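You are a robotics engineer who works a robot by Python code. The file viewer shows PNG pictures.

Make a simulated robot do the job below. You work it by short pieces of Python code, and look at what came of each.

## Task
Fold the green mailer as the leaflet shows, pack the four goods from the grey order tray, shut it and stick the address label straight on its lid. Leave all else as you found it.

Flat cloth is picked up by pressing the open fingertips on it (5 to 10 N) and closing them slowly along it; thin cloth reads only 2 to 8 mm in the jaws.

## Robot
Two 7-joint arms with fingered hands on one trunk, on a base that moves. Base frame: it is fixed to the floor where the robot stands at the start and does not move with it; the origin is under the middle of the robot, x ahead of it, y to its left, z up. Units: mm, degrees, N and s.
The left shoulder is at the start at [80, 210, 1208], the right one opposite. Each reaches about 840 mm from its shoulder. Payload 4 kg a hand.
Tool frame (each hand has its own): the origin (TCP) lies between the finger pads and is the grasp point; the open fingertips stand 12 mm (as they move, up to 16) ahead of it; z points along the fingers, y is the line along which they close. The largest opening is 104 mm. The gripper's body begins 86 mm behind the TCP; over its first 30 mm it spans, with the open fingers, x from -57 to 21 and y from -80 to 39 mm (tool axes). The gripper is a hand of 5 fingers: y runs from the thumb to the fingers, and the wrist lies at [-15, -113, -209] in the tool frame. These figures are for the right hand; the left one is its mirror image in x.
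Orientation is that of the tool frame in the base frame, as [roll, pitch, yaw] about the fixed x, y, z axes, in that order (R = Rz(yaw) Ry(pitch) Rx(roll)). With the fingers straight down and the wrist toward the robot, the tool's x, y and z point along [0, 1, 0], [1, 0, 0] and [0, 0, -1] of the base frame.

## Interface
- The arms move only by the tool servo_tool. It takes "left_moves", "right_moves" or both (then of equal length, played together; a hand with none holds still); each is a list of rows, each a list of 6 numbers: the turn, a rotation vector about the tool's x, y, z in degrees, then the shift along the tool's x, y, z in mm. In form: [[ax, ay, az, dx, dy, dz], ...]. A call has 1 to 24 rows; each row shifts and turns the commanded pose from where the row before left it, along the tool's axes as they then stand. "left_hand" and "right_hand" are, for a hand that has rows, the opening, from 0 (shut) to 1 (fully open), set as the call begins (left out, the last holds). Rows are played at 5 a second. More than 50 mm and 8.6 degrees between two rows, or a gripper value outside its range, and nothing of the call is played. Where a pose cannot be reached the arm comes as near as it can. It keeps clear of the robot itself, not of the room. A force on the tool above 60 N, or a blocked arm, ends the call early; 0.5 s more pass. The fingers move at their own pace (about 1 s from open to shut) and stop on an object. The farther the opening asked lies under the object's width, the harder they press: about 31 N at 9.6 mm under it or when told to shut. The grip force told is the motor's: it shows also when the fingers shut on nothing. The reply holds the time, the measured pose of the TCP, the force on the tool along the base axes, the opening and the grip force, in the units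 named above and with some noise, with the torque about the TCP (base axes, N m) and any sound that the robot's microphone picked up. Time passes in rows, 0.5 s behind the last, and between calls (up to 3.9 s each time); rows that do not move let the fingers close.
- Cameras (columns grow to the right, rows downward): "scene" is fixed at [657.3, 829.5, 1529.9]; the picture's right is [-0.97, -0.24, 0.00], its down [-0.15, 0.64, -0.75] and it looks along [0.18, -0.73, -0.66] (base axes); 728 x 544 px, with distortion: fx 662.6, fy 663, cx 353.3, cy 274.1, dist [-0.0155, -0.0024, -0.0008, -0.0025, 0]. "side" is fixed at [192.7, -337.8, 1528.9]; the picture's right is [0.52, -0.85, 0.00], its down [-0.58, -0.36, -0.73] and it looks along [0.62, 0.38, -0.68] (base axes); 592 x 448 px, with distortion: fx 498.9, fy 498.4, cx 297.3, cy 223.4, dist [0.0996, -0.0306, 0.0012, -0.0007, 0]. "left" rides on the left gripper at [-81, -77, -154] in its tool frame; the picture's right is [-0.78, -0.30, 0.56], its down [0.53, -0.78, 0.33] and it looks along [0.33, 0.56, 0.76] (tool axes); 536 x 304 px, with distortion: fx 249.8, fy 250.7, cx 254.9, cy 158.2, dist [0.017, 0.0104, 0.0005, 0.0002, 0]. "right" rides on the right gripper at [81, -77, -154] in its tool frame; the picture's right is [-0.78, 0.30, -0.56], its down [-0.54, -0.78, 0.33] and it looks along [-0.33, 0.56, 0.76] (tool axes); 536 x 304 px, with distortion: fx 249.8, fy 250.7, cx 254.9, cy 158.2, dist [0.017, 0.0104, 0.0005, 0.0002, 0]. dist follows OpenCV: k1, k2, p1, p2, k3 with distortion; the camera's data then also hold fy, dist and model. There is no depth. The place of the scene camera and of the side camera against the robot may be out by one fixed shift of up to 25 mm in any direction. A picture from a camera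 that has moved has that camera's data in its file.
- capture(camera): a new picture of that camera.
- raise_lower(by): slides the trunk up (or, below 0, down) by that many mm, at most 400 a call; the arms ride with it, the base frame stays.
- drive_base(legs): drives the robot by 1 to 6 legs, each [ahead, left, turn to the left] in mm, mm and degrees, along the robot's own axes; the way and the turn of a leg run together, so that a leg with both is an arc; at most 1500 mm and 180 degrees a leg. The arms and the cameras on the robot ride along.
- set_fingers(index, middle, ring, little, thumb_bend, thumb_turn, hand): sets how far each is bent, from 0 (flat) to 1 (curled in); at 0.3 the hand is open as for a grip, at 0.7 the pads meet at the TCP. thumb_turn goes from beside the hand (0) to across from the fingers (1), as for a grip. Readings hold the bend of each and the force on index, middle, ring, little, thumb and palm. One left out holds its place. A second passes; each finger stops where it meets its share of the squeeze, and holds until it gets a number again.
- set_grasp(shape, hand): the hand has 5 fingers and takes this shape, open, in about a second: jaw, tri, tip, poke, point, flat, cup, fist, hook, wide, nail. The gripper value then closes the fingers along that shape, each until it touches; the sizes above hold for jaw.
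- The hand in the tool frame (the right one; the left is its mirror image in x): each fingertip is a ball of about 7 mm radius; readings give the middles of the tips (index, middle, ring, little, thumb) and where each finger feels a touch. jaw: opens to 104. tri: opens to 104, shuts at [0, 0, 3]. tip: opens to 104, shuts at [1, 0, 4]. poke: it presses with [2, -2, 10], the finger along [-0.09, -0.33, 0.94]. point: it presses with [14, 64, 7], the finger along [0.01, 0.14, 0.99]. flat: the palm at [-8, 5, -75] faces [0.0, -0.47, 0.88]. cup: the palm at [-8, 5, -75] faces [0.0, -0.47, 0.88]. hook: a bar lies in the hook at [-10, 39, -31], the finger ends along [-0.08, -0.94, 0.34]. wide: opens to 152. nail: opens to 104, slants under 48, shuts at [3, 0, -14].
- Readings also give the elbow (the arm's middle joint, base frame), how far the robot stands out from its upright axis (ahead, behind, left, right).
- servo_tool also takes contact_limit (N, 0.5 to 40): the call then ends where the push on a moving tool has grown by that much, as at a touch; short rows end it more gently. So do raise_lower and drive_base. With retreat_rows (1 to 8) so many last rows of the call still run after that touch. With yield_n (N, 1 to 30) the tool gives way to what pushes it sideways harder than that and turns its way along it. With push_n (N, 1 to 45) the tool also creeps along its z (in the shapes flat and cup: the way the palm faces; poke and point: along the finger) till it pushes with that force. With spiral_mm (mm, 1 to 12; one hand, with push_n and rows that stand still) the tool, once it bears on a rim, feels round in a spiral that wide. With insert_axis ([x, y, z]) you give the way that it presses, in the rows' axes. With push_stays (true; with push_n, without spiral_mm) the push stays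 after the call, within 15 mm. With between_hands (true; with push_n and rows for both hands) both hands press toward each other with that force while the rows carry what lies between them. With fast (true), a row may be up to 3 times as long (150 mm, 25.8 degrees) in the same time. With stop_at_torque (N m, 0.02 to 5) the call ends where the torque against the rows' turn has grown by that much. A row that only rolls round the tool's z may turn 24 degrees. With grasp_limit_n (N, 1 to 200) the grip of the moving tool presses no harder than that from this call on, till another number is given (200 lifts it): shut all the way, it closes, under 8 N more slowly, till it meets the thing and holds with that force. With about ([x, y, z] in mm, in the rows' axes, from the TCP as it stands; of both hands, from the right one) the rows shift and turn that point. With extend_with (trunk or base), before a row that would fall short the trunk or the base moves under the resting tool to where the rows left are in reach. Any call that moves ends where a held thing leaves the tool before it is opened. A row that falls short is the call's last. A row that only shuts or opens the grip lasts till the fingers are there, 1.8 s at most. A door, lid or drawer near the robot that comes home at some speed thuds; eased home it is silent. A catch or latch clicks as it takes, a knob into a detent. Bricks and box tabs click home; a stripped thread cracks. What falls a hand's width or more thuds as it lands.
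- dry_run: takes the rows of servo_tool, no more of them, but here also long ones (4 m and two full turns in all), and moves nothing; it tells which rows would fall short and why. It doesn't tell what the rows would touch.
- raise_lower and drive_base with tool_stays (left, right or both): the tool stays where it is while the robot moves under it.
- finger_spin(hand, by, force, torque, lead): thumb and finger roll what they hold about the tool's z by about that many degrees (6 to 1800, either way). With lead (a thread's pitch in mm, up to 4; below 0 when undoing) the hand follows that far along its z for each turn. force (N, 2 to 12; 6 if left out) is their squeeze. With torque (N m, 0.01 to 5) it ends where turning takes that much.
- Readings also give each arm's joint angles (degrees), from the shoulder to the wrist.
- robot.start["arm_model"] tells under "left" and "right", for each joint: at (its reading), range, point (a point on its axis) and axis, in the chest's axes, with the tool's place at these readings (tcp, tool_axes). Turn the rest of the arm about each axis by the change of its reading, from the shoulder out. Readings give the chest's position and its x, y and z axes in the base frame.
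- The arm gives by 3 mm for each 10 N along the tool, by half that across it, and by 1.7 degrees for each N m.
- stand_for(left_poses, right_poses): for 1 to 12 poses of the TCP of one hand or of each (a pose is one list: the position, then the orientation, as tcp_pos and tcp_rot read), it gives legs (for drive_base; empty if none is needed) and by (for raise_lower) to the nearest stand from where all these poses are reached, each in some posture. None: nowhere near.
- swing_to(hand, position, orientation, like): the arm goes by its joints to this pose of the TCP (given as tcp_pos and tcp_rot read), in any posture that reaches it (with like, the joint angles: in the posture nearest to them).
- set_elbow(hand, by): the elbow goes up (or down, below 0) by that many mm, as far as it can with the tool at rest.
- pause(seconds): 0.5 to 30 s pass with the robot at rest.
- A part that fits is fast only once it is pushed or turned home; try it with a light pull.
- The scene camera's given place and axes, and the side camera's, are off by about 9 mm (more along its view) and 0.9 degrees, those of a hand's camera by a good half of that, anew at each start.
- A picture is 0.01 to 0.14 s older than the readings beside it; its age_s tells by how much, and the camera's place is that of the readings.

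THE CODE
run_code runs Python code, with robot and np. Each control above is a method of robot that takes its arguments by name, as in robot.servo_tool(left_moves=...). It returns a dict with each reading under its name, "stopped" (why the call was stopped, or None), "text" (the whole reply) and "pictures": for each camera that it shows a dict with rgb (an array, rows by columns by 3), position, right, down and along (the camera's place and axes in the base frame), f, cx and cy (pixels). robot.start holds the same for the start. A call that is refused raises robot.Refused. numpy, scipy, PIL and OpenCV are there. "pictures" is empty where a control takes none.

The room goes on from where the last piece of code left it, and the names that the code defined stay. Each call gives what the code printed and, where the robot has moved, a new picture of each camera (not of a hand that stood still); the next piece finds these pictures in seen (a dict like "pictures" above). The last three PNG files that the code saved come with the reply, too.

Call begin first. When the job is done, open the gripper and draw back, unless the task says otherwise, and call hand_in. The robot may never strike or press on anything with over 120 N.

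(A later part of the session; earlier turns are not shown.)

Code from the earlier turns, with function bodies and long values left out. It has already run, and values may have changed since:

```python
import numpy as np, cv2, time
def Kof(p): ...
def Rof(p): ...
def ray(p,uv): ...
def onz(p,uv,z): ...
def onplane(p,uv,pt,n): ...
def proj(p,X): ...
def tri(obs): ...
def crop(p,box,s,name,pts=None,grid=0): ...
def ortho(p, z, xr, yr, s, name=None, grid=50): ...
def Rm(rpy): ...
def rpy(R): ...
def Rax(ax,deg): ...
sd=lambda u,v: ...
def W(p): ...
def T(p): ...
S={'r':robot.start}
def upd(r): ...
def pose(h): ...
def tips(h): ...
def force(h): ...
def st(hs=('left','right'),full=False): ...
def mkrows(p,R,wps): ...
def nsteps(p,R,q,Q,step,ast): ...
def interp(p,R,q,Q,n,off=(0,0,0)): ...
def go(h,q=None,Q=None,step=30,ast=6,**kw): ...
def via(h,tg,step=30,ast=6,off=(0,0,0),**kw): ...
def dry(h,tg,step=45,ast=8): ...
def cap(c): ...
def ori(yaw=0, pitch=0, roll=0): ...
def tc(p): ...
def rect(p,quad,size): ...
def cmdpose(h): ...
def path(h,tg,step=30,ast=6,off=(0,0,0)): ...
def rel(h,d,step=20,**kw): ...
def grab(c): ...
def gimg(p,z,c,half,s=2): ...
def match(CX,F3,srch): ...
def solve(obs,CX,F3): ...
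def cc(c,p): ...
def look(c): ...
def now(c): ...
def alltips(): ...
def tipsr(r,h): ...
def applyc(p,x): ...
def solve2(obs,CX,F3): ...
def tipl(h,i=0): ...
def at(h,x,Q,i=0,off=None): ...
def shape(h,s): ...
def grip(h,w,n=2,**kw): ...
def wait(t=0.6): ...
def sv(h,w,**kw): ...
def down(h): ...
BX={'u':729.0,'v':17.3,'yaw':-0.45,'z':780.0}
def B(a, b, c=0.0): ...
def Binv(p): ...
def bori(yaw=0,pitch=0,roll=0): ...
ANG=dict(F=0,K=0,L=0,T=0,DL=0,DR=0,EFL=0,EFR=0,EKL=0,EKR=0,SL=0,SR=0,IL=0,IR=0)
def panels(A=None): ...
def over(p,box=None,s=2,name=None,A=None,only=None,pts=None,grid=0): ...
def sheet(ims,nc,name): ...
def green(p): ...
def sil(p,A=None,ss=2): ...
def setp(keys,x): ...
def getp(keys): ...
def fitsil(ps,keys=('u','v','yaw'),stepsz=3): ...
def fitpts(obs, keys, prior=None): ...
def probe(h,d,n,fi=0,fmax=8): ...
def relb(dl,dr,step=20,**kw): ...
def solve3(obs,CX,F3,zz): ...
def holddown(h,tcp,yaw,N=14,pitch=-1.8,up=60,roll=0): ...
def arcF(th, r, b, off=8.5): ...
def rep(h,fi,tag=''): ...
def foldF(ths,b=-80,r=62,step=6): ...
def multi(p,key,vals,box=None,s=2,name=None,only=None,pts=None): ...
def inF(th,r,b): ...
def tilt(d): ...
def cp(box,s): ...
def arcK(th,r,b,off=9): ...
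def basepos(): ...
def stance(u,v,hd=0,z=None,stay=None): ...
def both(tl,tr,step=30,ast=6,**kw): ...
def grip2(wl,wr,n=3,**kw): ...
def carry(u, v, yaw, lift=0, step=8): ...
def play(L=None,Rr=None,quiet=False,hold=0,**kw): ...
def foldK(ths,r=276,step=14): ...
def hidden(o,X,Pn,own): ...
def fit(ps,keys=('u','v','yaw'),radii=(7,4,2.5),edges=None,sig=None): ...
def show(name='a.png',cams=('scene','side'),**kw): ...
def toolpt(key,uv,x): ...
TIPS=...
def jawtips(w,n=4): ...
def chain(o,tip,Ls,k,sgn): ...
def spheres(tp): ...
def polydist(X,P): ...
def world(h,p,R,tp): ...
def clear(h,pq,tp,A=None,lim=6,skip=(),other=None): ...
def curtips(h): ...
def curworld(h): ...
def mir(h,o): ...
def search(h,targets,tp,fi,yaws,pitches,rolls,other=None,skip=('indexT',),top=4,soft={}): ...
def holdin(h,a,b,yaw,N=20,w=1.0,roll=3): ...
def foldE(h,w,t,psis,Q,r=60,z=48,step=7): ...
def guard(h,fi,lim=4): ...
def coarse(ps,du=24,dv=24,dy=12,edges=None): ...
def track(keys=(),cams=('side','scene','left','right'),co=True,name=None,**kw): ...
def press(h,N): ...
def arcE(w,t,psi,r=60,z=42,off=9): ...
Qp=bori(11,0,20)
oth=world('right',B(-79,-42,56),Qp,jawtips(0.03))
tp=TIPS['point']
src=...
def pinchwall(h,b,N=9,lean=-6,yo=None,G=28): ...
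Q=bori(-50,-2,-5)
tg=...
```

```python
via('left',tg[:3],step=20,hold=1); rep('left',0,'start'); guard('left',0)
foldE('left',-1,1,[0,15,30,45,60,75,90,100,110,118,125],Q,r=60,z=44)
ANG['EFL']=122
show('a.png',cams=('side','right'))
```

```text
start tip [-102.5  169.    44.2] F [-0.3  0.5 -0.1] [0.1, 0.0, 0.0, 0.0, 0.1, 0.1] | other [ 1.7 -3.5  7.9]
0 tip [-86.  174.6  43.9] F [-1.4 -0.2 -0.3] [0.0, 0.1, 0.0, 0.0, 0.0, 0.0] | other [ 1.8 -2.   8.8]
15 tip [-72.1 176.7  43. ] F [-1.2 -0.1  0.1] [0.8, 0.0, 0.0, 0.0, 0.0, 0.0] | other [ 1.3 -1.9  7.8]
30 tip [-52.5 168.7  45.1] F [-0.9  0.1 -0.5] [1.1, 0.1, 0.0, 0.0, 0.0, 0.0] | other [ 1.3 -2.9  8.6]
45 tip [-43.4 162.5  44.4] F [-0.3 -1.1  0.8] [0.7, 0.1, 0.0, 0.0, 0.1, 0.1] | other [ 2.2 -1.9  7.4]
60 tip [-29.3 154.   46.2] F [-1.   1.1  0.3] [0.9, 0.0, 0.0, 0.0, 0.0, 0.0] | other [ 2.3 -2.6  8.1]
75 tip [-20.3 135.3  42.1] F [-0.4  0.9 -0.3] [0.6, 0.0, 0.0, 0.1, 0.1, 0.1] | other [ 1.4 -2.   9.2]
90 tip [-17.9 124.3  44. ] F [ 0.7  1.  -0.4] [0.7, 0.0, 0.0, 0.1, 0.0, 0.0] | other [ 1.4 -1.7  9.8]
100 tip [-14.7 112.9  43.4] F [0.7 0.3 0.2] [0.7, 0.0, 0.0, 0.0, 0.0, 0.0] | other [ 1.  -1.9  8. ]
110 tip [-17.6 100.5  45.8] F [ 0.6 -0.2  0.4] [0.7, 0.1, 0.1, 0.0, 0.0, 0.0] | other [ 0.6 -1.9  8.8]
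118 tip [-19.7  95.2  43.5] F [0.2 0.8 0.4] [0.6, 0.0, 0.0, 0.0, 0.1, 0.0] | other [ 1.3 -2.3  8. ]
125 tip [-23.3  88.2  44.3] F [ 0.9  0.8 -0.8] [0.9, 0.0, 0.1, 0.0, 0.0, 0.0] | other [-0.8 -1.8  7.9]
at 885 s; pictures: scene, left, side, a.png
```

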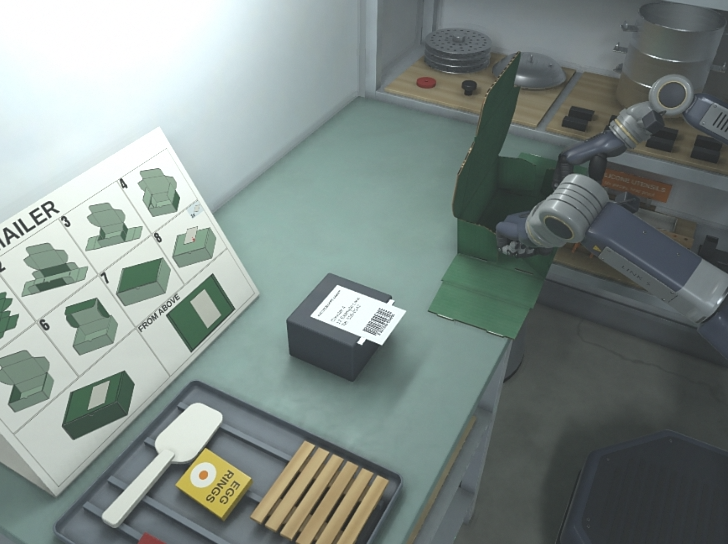

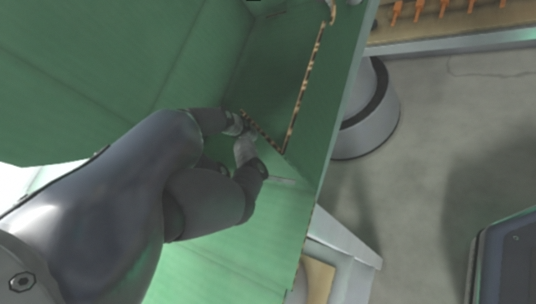

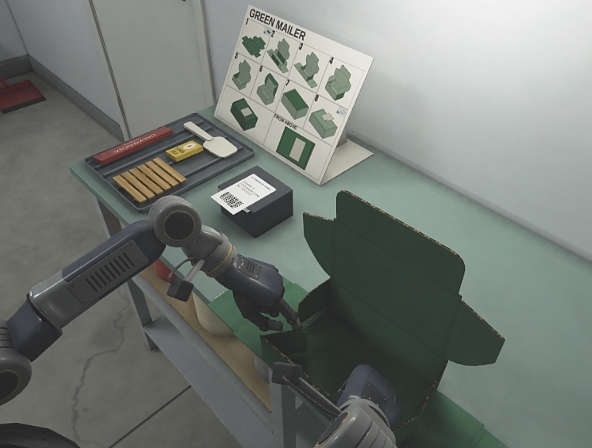

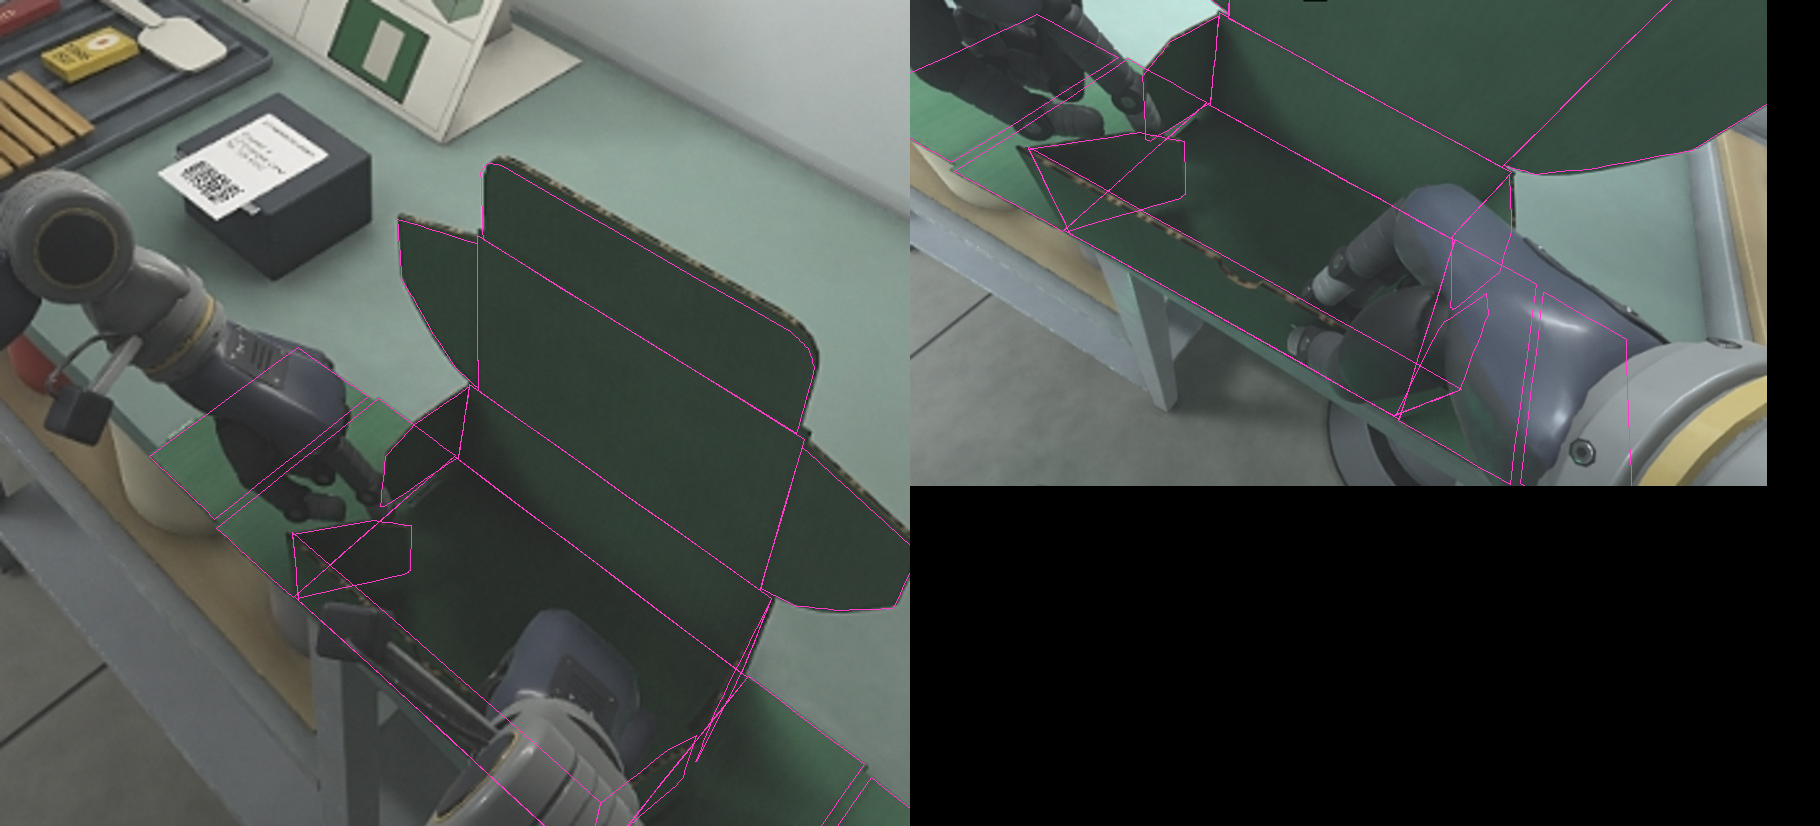

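```python
via('left',[at('left',arcE(-1,1,p,60,44),Q) for p in (110,95,80,65,55)]+[at('left',arcE(-1,1,55,62,110),Q)],step=10,hold=1)
ANG['EFL']=84
track(('F','EFL','EKL','K','L'),co=False); show('a.png',cams=('left','right'))
```

```text
fit {'u': 626.6, 'v': -30.7, 'yaw': 2.3, 'F': 86.5, 'EFL': 82.5, 'EKL': 87.3, 'K': 85.6, 'L': 8.5} n [102, 112, 84, 96] med 0.47
at 889 s; pictures: scene, left, side, a.png
```

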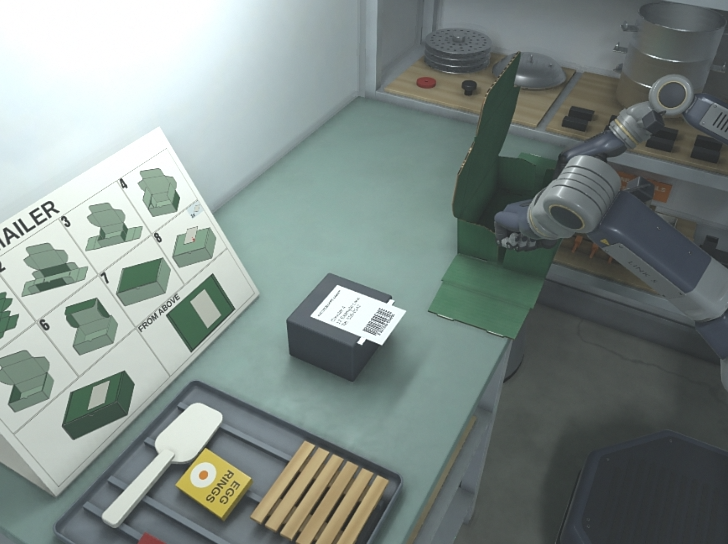

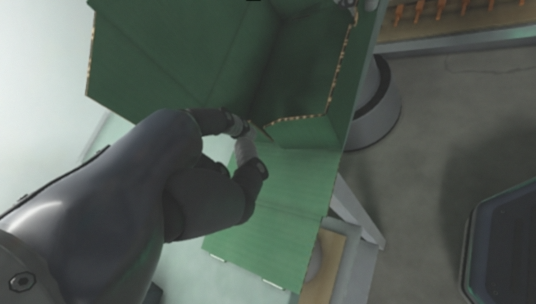

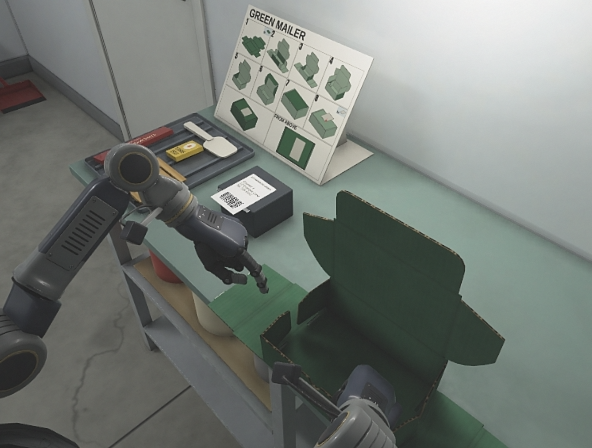

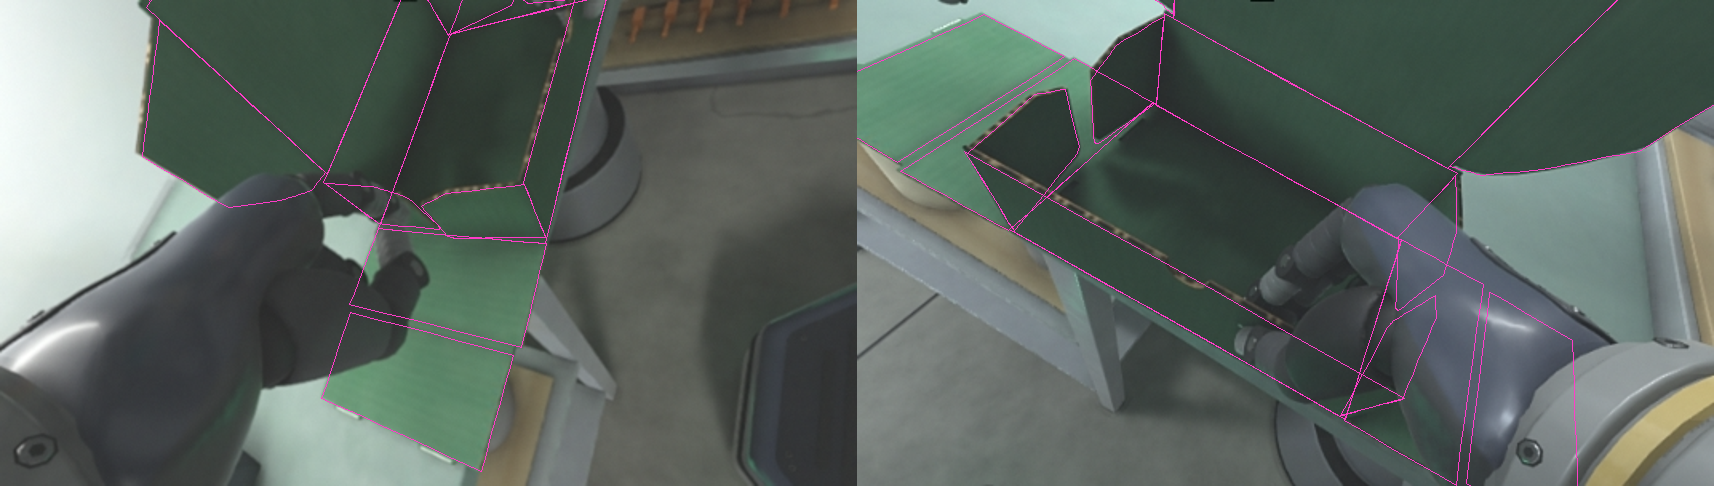

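```python
src='''
def carry1(h,u,v,yaw,step=8,dz=0,test=False):
    c0=np.array([BX['u'],BX['v'],0.]); c1=np.array([u,v,dz],float); dy=yaw-BX['yaw']
    n=int(max(np.linalg.norm(c1-c0)/step,abs(dy)/2,1))+1
    p,R=cmdpose(h); w=[]
    for i in range(1,n+1):
        M=Rax('z',dy*i/n); w.append((c0+(c1-c0)*i/n+M@(p-c0),M@R))
    if test: return dry(h,w[3::4]+w[-1:])
    r=sv(h,w,hold=1)
    if r['stopped'] and 'held thing' in r['stopped']: print('interrupted')
    BX.update(u=u,v=v,yaw=yaw); return r
'''
open('h15.py','w').write(src); exec(src)
rel('left',(-70,70,20)); shape('left','jaw'); st()
print(carry1('right',670,-30,35,test=True))
```

```text
L p [485.8 247.9 907. ] rot [ -5.   -2.  -47.9] F [ 0.8 -0.3  0.1] w 93.5 ff [0.1, 0.0, 0.0, 0.0, 0.0, 0.1]
R p [551.4 -76.8 835.5] rot [20.2 -0.4  9.9] F [-0.1 -2.1  9. ] w 0.3 ff [22.6, 1.8, 2.2, 0.0, 25.8, 0.0]
every row is in reach
right fingertips at the last pose, as now bent (base frame): [[581.0, -258.0, 826.0], [588.0, -272.0, 820.0], [594.0, -290.0, 818.0], [603.0, -304.0, 824.0], [572.0, -270.0, 824.0]]
at 892 s; pictures: scene, left, side
```

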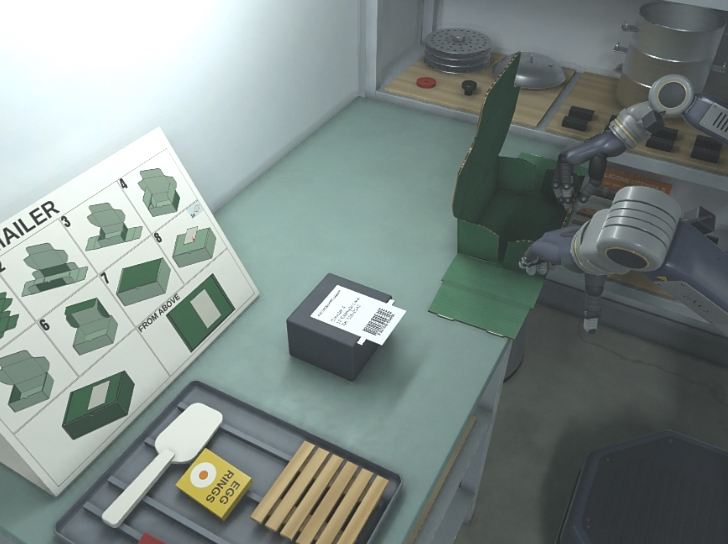

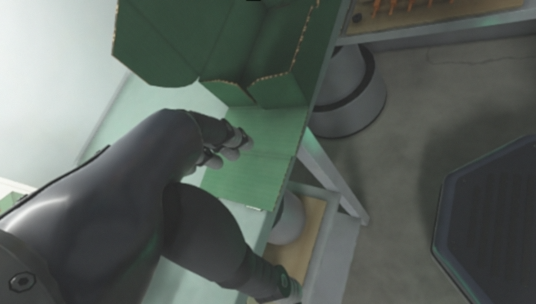

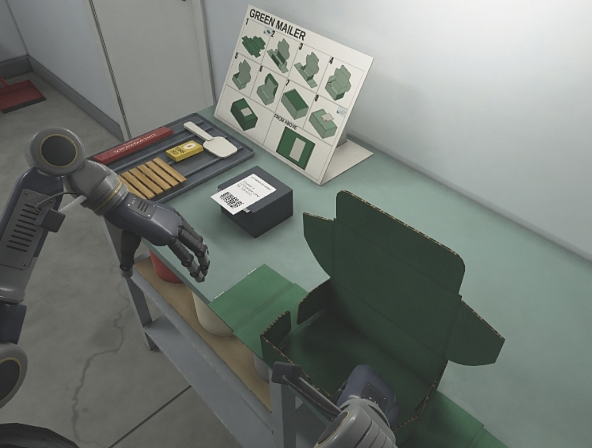

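```python
rel('left',(-20,50,10))
p,R=pose('right'); go('right',p+[0,0,0.8],R,hold=2); st('right',True)
carry1('right',650,-3,18); st('right',True)
track(co=True)
carry1('right',670,20,35); st('right',True)
track(('F','K'),co=True); show('a.png',cams=('scene','side'))
```

```text
R p [549.7 -75.9 835.1] rot [20.1 -0.2 10. ] F [-0.  -0.7  2.2] w 0.3 ff [20.5, 1.7, 2.6, 0.0, 24.1, 0.0]
   j [-32.2, -4.0, 35.3, 109.6, 26.9, -72.4, -5.6] elbow [ 172.5 -173.3  925. ] 
   tips [[551.7, -67.3, 833.4], [555.0, -82.2, 827.4], [554.7, -102.1, 825.8], [559.6, -118.6, 832.3], [541.4, -75.9, 832.6]]
R p [588.6 -66.4 834.8] rot [20.3  0.1 25.8] F [ 0.1 -1.   1.3] w 0.3 ff [20.1, 1.5, 2.6, 0.0, 24.9, 0.0]
   j [-25.9, 12.9, 37.7, 95.8, 28.4, -85.5, -28.2] elbow [ 249.6 -126.2  923.3] 
   tips [[588.2, -58.7, 833.4], [594.3, -72.7, 827.3], [600.6, -90.2, 825.4], [609.8, -104.8, 831.8], [580.6, -68.7, 832.4]]
coarse {'u': np.float64(646.0), 'v': np.float64(-3.0), 'yaw': np.float64(21.0), 'z': 780.0}
fit {'u': 643.9, 'v': -3.1, 'yaw': 20.4} n [102, 151, 103, 71] med 0.52
R p [633.6 -57.5 835.1] rot [20.2  0.2 40.4] F [-0.9 -0.6  2.5] w 0.3 ff [19.3, 1.9, 3.2, 0.1, 25.3, 0.1]
   j [-17.8, 27.8, 33.9, 78.2, 25.3, -92.6, -43.9] elbow [ 323.3 -112.6  947.9] 
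   tips [[631.2, -50.1, 833.7], [641.6, -62.5, 828.3], [651.1, -77.5, 825.7], [663.7, -89.4, 832.2], [626.4, -61.7, 832.7]]
coarse {'u': np.float64(670.0), 'v': np.float64(20.0), 'yaw': np.float64(36.0), 'z': 780.0}
fit {'u': 667.1, 'v': 18.4, 'yaw': 35.8, 'F': 94.1, 'K': 83.8} n [106, 211, 114, 72] med 0.51
at 906 s; pictures: scene, right, left, side, a.png
```

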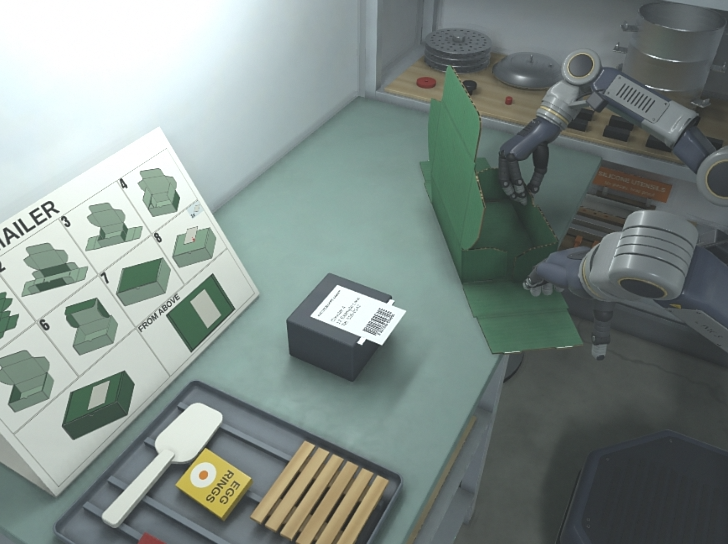

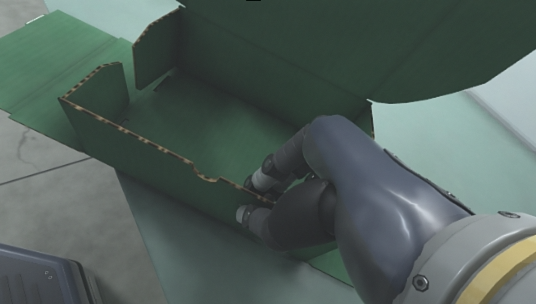

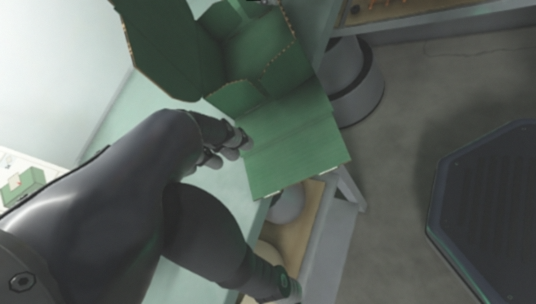

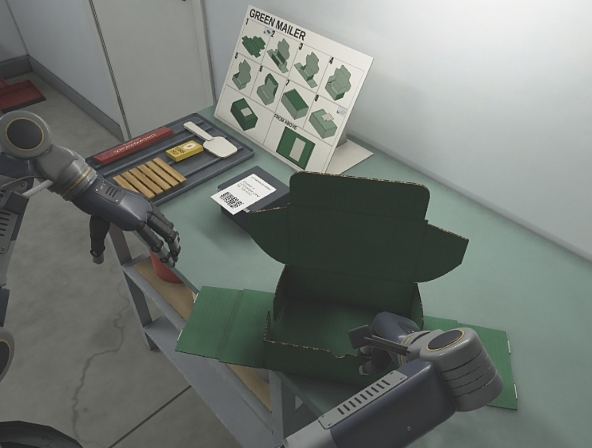

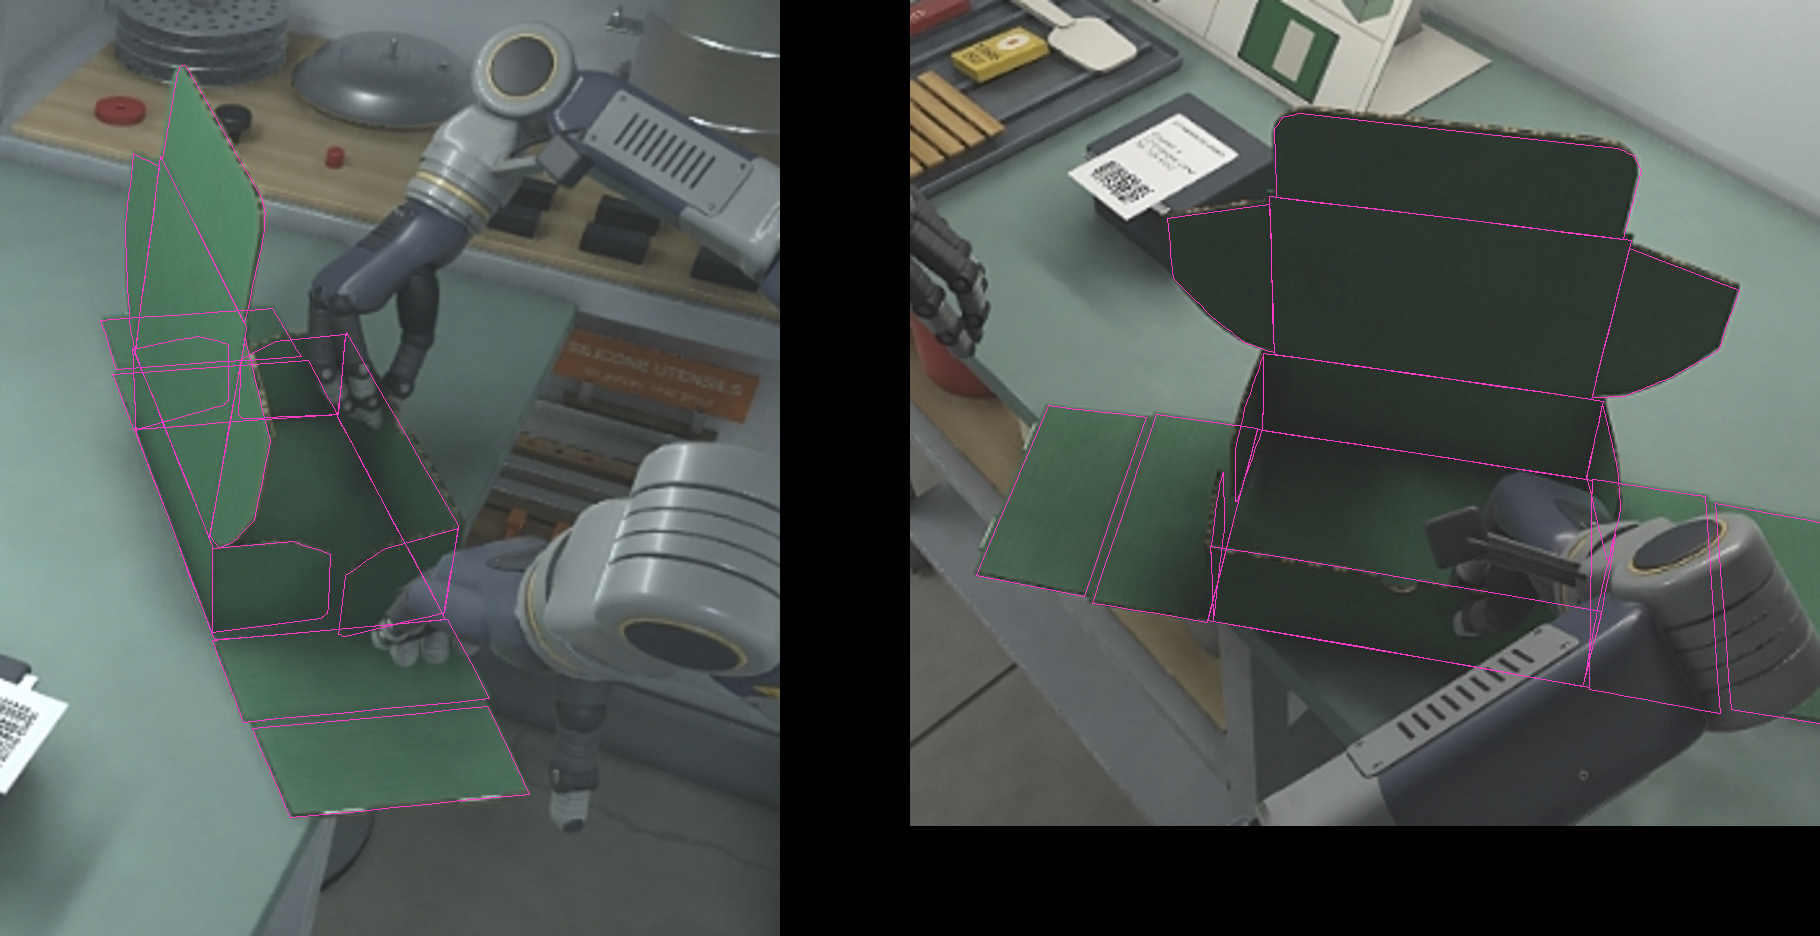

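```python
rel('right',(0,0,-1),push_n=9,push_stays=True,hold=4)
p,R=cmdpose('right'); go('right',p+Rax('z',BX['yaw'])@[-8,0,0],R,step=2,push_n=9,push_stays=True,hold=3); st('right')
grip('right',0.45,4,grasp_limit_n=200)
rel('right',(0,0,75))
track(('F','K','L'),co=False)
FT={}
for bd in (0.0,0.1,0.2,0.3,0.45,0.6):
    r=upd(robot.set_fingers(hand='left',index=bd,middle=bd,ring=bd,little=bd,thumb_bend=bd,thumb_turn=1.0)); FT[bd]=curtips('left'); print(bd,r['left_bend'],curtips('left').tolist())
```

```text
R p [627.7 -60.  834.2] rot [20.1 -0.5 40.4] F [ 3.5 -2.6  9.4] w 0.3 ff [21.0, 2.0, 5.5, 0.1, 26.3, 0.0]
fit {'u': 666.7, 'v': 18.6, 'yaw': 35.8, 'F': 86.4, 'K': 84.0, 'L': 7.9} n [84, 225, 103, 102] med 0.5
0.0 [0.31, 0.18, 0.17, 0.31, 0.01, 0.97] [[7.6, 56.3, 4.2], [-10.7, 79.9, -1.4], [-31.1, 77.2, -7.2], [-46.7, 55.8, -18.4], [1.7, -77.6, -6.9]]
0.1 [0.33, 0.11, 0.11, 0.25, 0.05, 0.97] [[6.2, 53.6, 5.8], [-11.0, 90.5, -6.3], [-30.9, 85.0, -12.4], [-46.5, 61.1, -21.4], [1.2, -75.4, -5.3]]
0.2 [0.33, 0.19, 0.2, 0.2, 0.12, 0.97] [[5.8, 54.1, 3.9], [-10.6, 77.4, 0.7], [-29.0, 74.2, -5.4], [-46.6, 64.1, -24.4], [1.5, -64.6, -1.1]]
0.3 [0.3, 0.28, 0.3, 0.28, 0.34, 0.97] [[6.0, 58.0, 2.8], [-10.9, 62.5, 3.5], [-28.6, 59.9, -0.1], [-42.3, 59.2, -19.6], [0.1, -60.1, 2.3]]
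0.45 [0.33, 0.42, 0.41, 0.44, 0.44, 0.99] [[6.7, 53.9, 4.1], [-11.6, 43.7, 5.8], [-28.0, 45.2, 1.3], [-43.9, 43.2, -12.3], [-0.0, -41.5, 3.0]]
0.6 [0.42, 0.54, 0.56, 0.45, 0.6, 1.0] [[6.9, 40.0, 7.2], [-11.2, 26.6, 5.4], [-28.0, 25.9, 0.0], [-46.4, 39.6, -10.8], [-0.2, -20.2, 3.3]]
at 925 s; pictures: scene, right, left, side
```

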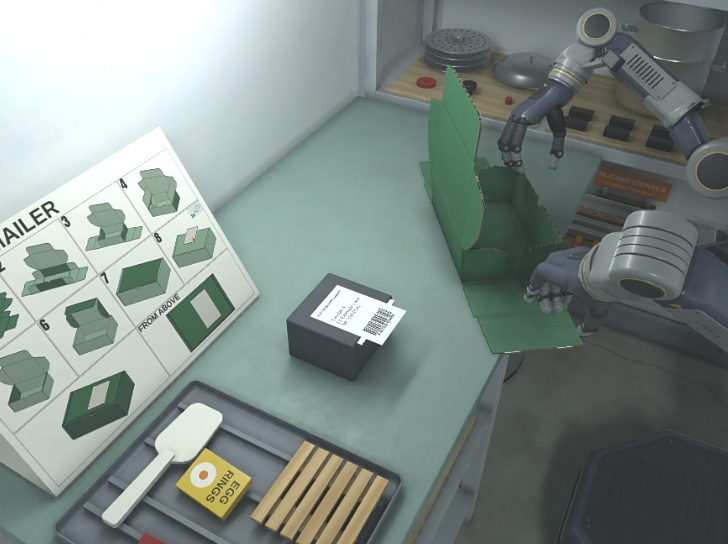

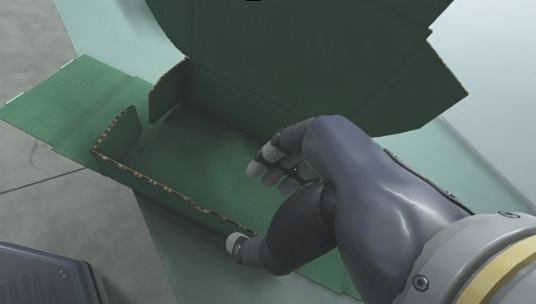

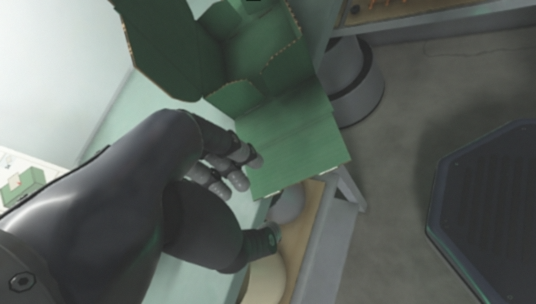

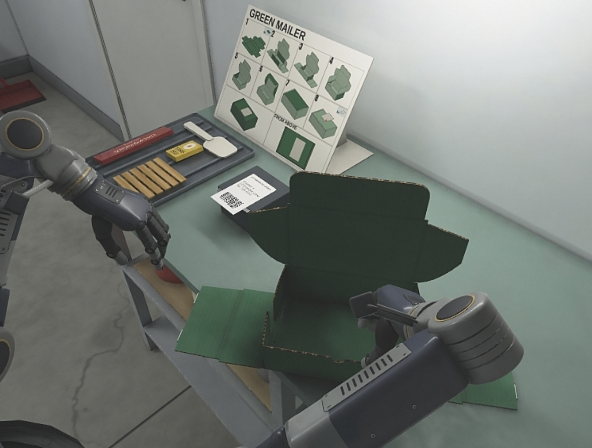

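```python
grip('left',1.0,2,grasp_limit_n=200)
for s_ in ('flat','wide','jaw'):
    r=shape('left',s_); wait(0.5); print(s_,S['r']['left_bend'],curtips('left').tolist())
for bd in (0.05,0.15):
    r=upd(robot.set_fingers(hand='left',index=bd,middle=bd,ring=bd,little=bd)); print(bd,r['left_bend'],curtips('left').tolist())
```

```text
flat [0.0, 0.0, 0.0, 0.02, 0.32, 0.01] [[10.9, 95.3, -24.4], [-10.3, 106.3, -19.3], [-32.4, 97.6, -23.8], [-53.6, 74.6, -32.2], [40.2, 56.5, -46.5]]
wide [0.14, 0.16, 0.13, 0.0, 0.0, 1.0] [[6.0, 82.5, -13.9], [-11.1, 82.2, -12.9], [-27.6, 83.1, -17.0], [-46.4, 77.5, -38.1], [1.5, -83.8, -14.2]]
jaw [0.31, 0.3, 0.3, 0.34, 0.35, 0.97] [[6.1, 59.4, 1.6], [-10.9, 59.2, 3.4], [-26.9, 60.3, 0.1], [-41.8, 54.1, -16.7], [-0.6, -60.2, 1.5]]
0.05 [0.09, 0.08, 0.05, 0.22, 0.33, 1.0] [[11.1, 87.0, -15.1], [-10.9, 95.8, -10.7], [-32.2, 92.0, -18.1], [-48.4, 61.6, -22.6], [-0.6, -60.2, 1.5]]
0.15 [0.15, 0.15, 0.15, 0.14, 0.33, 1.0] [[9.0, 79.8, -9.1], [-10.9, 84.6, -2.6], [-30.1, 80.4, -9.7], [-47.4, 68.3, -27.6], [-0.3, -58.5, 1.3]]
at 933 s; pictures: scene, left, side
```

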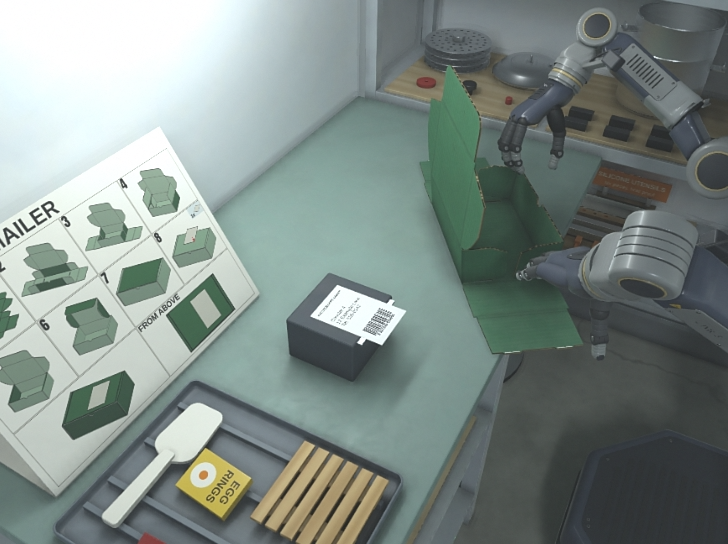

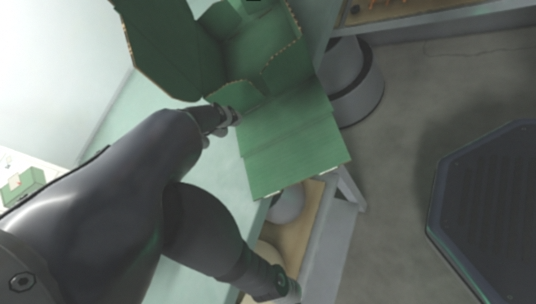

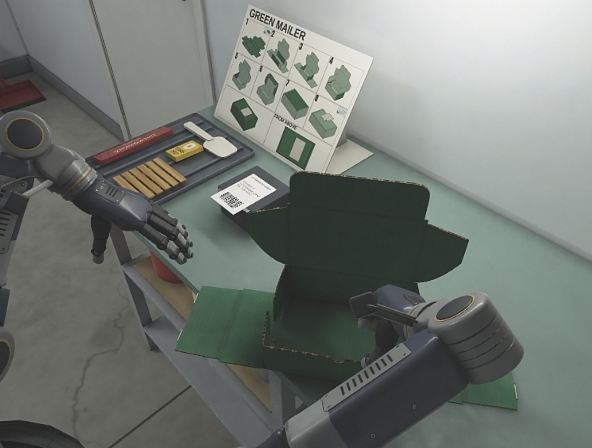

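```python
src='''
TIPS['flat']=[[10.9,95.3,-24.4],[-10.3,106.3,-19.3],[-32.4,97.6,-23.8],[-53.6,74.6,-32.2],[40.2,56.5,-46.5]]
def SX(t,x,z,a=0.): return B(a,t*(118-x),z)       # x inward from the side hinge
def SXi(t,p): q=Binv(p); return np.array([118-t*q[1],q[2],q[0]])
def sq(t,tilt): return bori(-90*t,-tilt,0)
def polar(t,al,r=128,a=0.): return SX(t,-r*np.cos(np.radians(al)),r*np.sin(np.radians(al)),a)
def inner(phi,r,off=8.5):
    s,c=np.sin(np.radians(phi)),np.cos(np.radians(phi)); h=np.radians(phi/2)
    return np.array([6.5*np.sin(h)+r*s-off*c,75+6.5*np.cos(h)+r*c+off*s])
'''
open('h16.py','w').write(src); exec(src)
Qh=bori(0,-1.5,-3)
print(dry('right',[(B(-17,-35,150),Qh),(B(8,-35,17),Qh)]))
oth=world('right',B(8,-35,14),Qh,jawtips(0.6,2))
print('hold',clear('right',(B(8,-35,14),Qh),jawtips(0.6,2)))
mt=mir('left',TIPS['flat'][1]); Q=sq(1,22)
tg=[at('left',SX(1,-200,60,-15),Q,off=mt),at('left',SX(1,-190,-15,-15),Q,off=mt),at('left',SX(1,-128,-15,-15),Q,off=mt)]+[at('left',polar(1,al,128,-15+al/7),Q,off=mt) for al in (0,20,45,70,100)]
print(dry('left',tg))
for pq,al in zip(tg,(0,0,0,3,14,39,64,90)): print(pq[0],clear('left',pq,TIPS['flat'],A={'SL':al,'IL':25 if al>5 else 0},other=oth))
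tj=[]
for phi,t_ in ((25,33),(60,33),(90,31),(135,5),(180,-3)):
    x,z=inner(phi,48); tj.append(at('left',SX(1,x,z,0),sq(1,t_),off=mir('left',jawtips(0.6)[1])))
print(dry('left',tj))
```

```text
every row is in reach
right fingertips at the last pose, as now bent (base frame): [[696.0, -169.0, 794.0], [703.0, -185.0, 795.0], [708.0, -199.0, 800.0], [715.0, -213.0, 813.0], [640.0, -196.0, 794.0]]
hold {'indexT-base': 2, 'middleT-base': 3, 'thumbT-base': 2, 'indexT-table': 5, 'thumbT-table': 5}
every row is in reach
left fingertips at the last pose, as now bent (base frame): [[589.0, -54.0, 888.0], [610.0, -53.0, 884.0], [626.0, -39.0, 889.0], [636.0, -17.0, 900.0], [553.0, 66.0, 826.0]]
[406.9 335.9 782.3] {}
[412.7 327.8 707.3] {}
[449.  277.5 707.3] {'index-IL': -5, 'indexT-IL': 6, 'middle-IL': -3, 'ring-IL': 0, 'ringT-IL': 6}
[449.  277.5 722.3] {'index-IL': -9, 'indexT-IL': -2, 'middle-IL': -8, 'middleT-IL': -2, 'ring-IL': -6, 'ringT-IL': -2, 'littleT-IL': 3}
[455.8 272.9 766.1] {'middle-IL': 2, 'middleT-IL': 0, 'ringT-IL': 5}
[476.1 250.9 812.8] {'middle-IL': 5, 'middleT-IL': 0}
[506.3 215.  842.6] {'middleT-IL': 0}
[548.4 164.  848.3] {'indexT-IL': 3, 'middle-IL': -2, 'middleT-IL': -8, 'ringT-IL': 1}
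every row is in reach
left fingertips at the last pose, as now bent (base frame): [[609.0, -106.0, 819.0], [630.0, -103.0, 813.0], [646.0, -92.0, 820.0], [659.0, -75.0, 838.0], [568.0, 28.0, 816.0]]
at 933 s; pictures: scene, side
```

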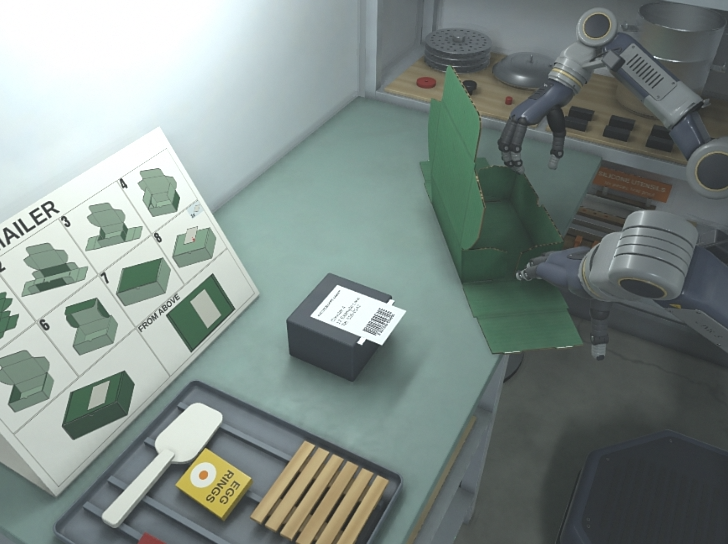

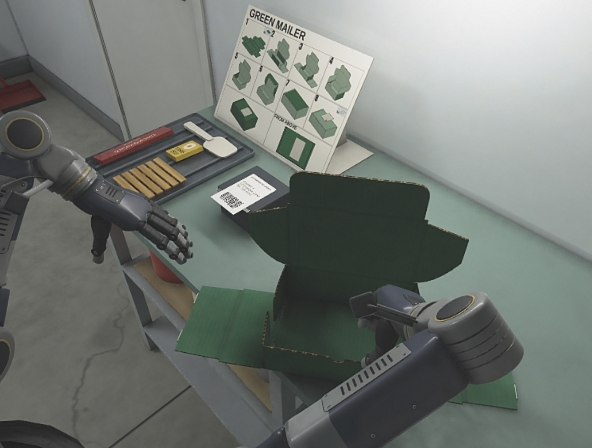

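```python
holdin('right',8,-35,0,N=18,w=0.6)
track(('F','K','L'),co=False)
shape('left','flat')
mt=tipl('left',1); Q=sq(1,26)
via('left',[at('left',SX(1,-205,70,-15),Q,off=mt)],step=25)
via('left',[at('left',SX(1,-195,-26,-15),Q,off=mt),at('left',SX(1,-128,-26,-15),Q,off=mt)],step=15,hold=1)
print([SXi(1,x) for x in tips('left')]); st(full=True)
```

```text
hold [12.2, 0.0, 0.0, 0.0, 6.0, 0.1] [-0.2 -1.4 18.4]
fit {'u': 667.5, 'v': 18.6, 'yaw': 35.8, 'F': 85.9, 'K': 84.8, 'L': 7.1} n [125, 206, 109, 21] med 0.51
[array([-136.4,  -22.1,  -35.1]), array([-124.4,  -23.5,  -12.3]), array([-134.5,  -28. ,    8.7]), array([-160.9,  -26.5,   31.3]), array([-181.4,  -20.2,  -63.5])]
L p [455.4 271.6 693.1] rot [ -0.3 -25.9 -54. ] F [ 0.1 -0.2  0. ] w 96.1 ff [0.0, 0.0, 0.1, 0.0, 0.0, 0.1]
   j [47.4, -6.1, 2.3, 74.1, 59.8, -92.0, -115.7] elbow [170.9 220.1 925.5] 
   tips [[490.1, 204.3, 757.9], [515.6, 207.9, 756.5], [526.7, 228.4, 752.0], [529.6, 263.0, 753.5], [440.7, 224.1, 759.8]]
R p [695.6  -2.7 795.2] rot [-2.8  0.  35.2] F [ 1.   2.1 16.4] w 54.9 ff [9.0, 0.0, 0.1, 0.0, 8.2, 0.0]
   j [-27.1, 27.5, 22.5, 71.7, 6.6, -63.9, -33.2] elbow [ 312.4 -100.4  946.8] 
   tips [[719.2, 24.3, 791.0], [732.1, 11.6, 791.9], [701.6, -24.7, 853.0], [707.9, -34.1, 859.4], [669.8, -20.6, 792.2]]
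at 948 s; pictures: scene, right, left, side
```

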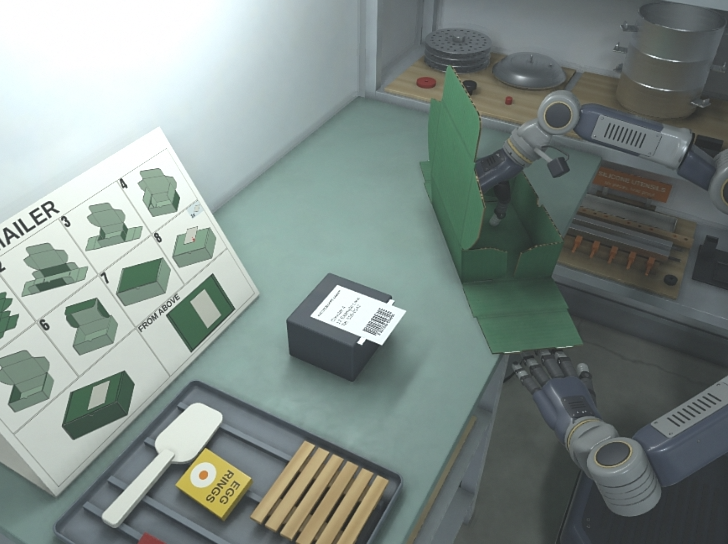

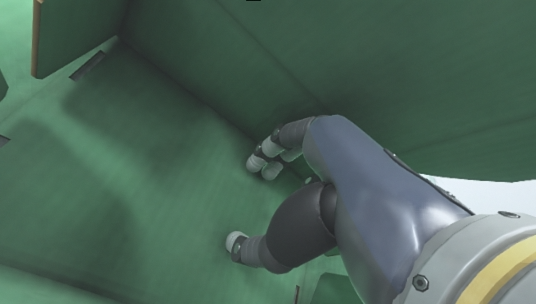

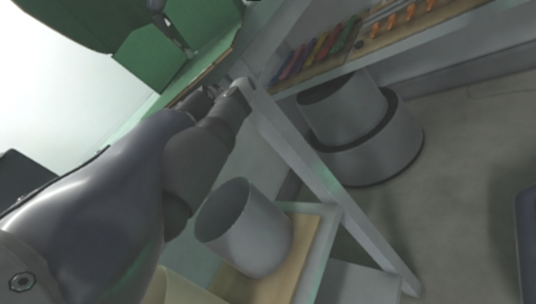

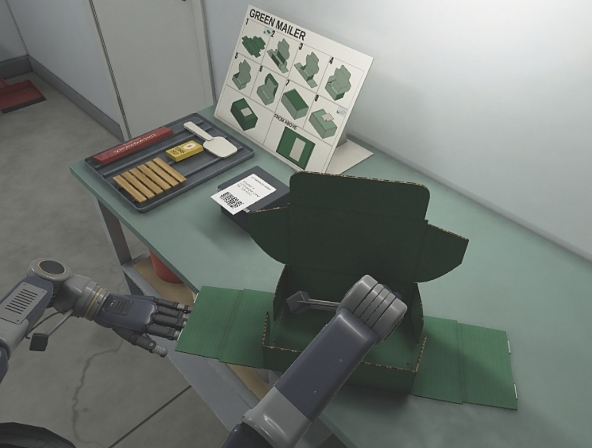

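```python
def rp(h,t,tag=''):
    o='left' if h=='right' else 'right'; tp=tips(h)
    print(tag,'mid',SXi(t,tp[1]),'th',SXi(t,tp[4]),'F',force(h)@Rax('z',BX['yaw']),S['r'][h+'_finger forces'],'| o',force(o)@Rax('z',BX['yaw']))
for al in (-3,6,16,28,40,52,64):
    via('left',[at('left',polar(1,al,126,-15+al/7),Q,off=mt)],step=9,hold=1); rp('left',1,al); guard('left',0,8)
ANG.update(SL=58,IL=22)
track(('SL','IL'),co=False); show('a.png',cams=('scene','side'))
```

```text
-3 mid [-126.5   -4.6  -14.8] th [-183.5   -1.5  -66. ] F [-0.5 -0.1 -0.2] [0.0, 0.3, 0.1, 0.0, 0.0, 0.0] | o [ 2.9  0.3 17. ]
6 mid [-122.6   16.6  -13.3] th [-179.8   19.6  -64.4] F [ 0.1 -0.5 -0.3] [0.0, 0.7, 0.0, 0.0, 0.1, 0.0] | o [ 2.7  0.6 16.4]
16 mid [-119.9   37.2  -12.6] th [-175.9   40.3  -63.6] F [-0.6 -0.1 -0.7] [0.1, 0.9, 0.0, 0.0, 0.0, 0.1] | o [ 1.9 -0.3 17. ]
28 mid [-111.7   63.   -11.9] th [-168.1   66.   -61.6] F [-0.7  0.6 -1.1] [0.0, 1.1, 0.1, 0.0, 0.0, 0.0] | o [ 2.7  0.  16.3]
40 mid [-95.9  81.4  -9.8] th [-152.9   86.2  -60.3] F [ 0.3  0.8 -1.1] [0.0, 1.1, 0.1, 0.0, 0.0, 0.0] | o [ 2.9  1.1 16.7]
52 mid [-76.5 112.   -6.2] th [-134.3  104.8  -57.2] F [0.1 0.8 0.1] [0.0, 0.8, 0.0, 0.0, 0.1, 0.0] | o [ 1.9  0.7 16.6]
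64 mid [-54.6 110.8  -3.9] th [-110.6  119.6  -55.3] F [ 0.5  1.4 -0.4] [0.0, 1.1, 0.1, 0.0, 0.0, 0.1] | o [ 3.   1.1 17.7]
fit {'u': 668.0, 'v': 18.4, 'yaw': 36.0, 'SL': 64.3, 'IL': 9.6} n [90, 175, 44, 18] med 0.54
at 957 s; pictures: scene, left, side, a.png
```

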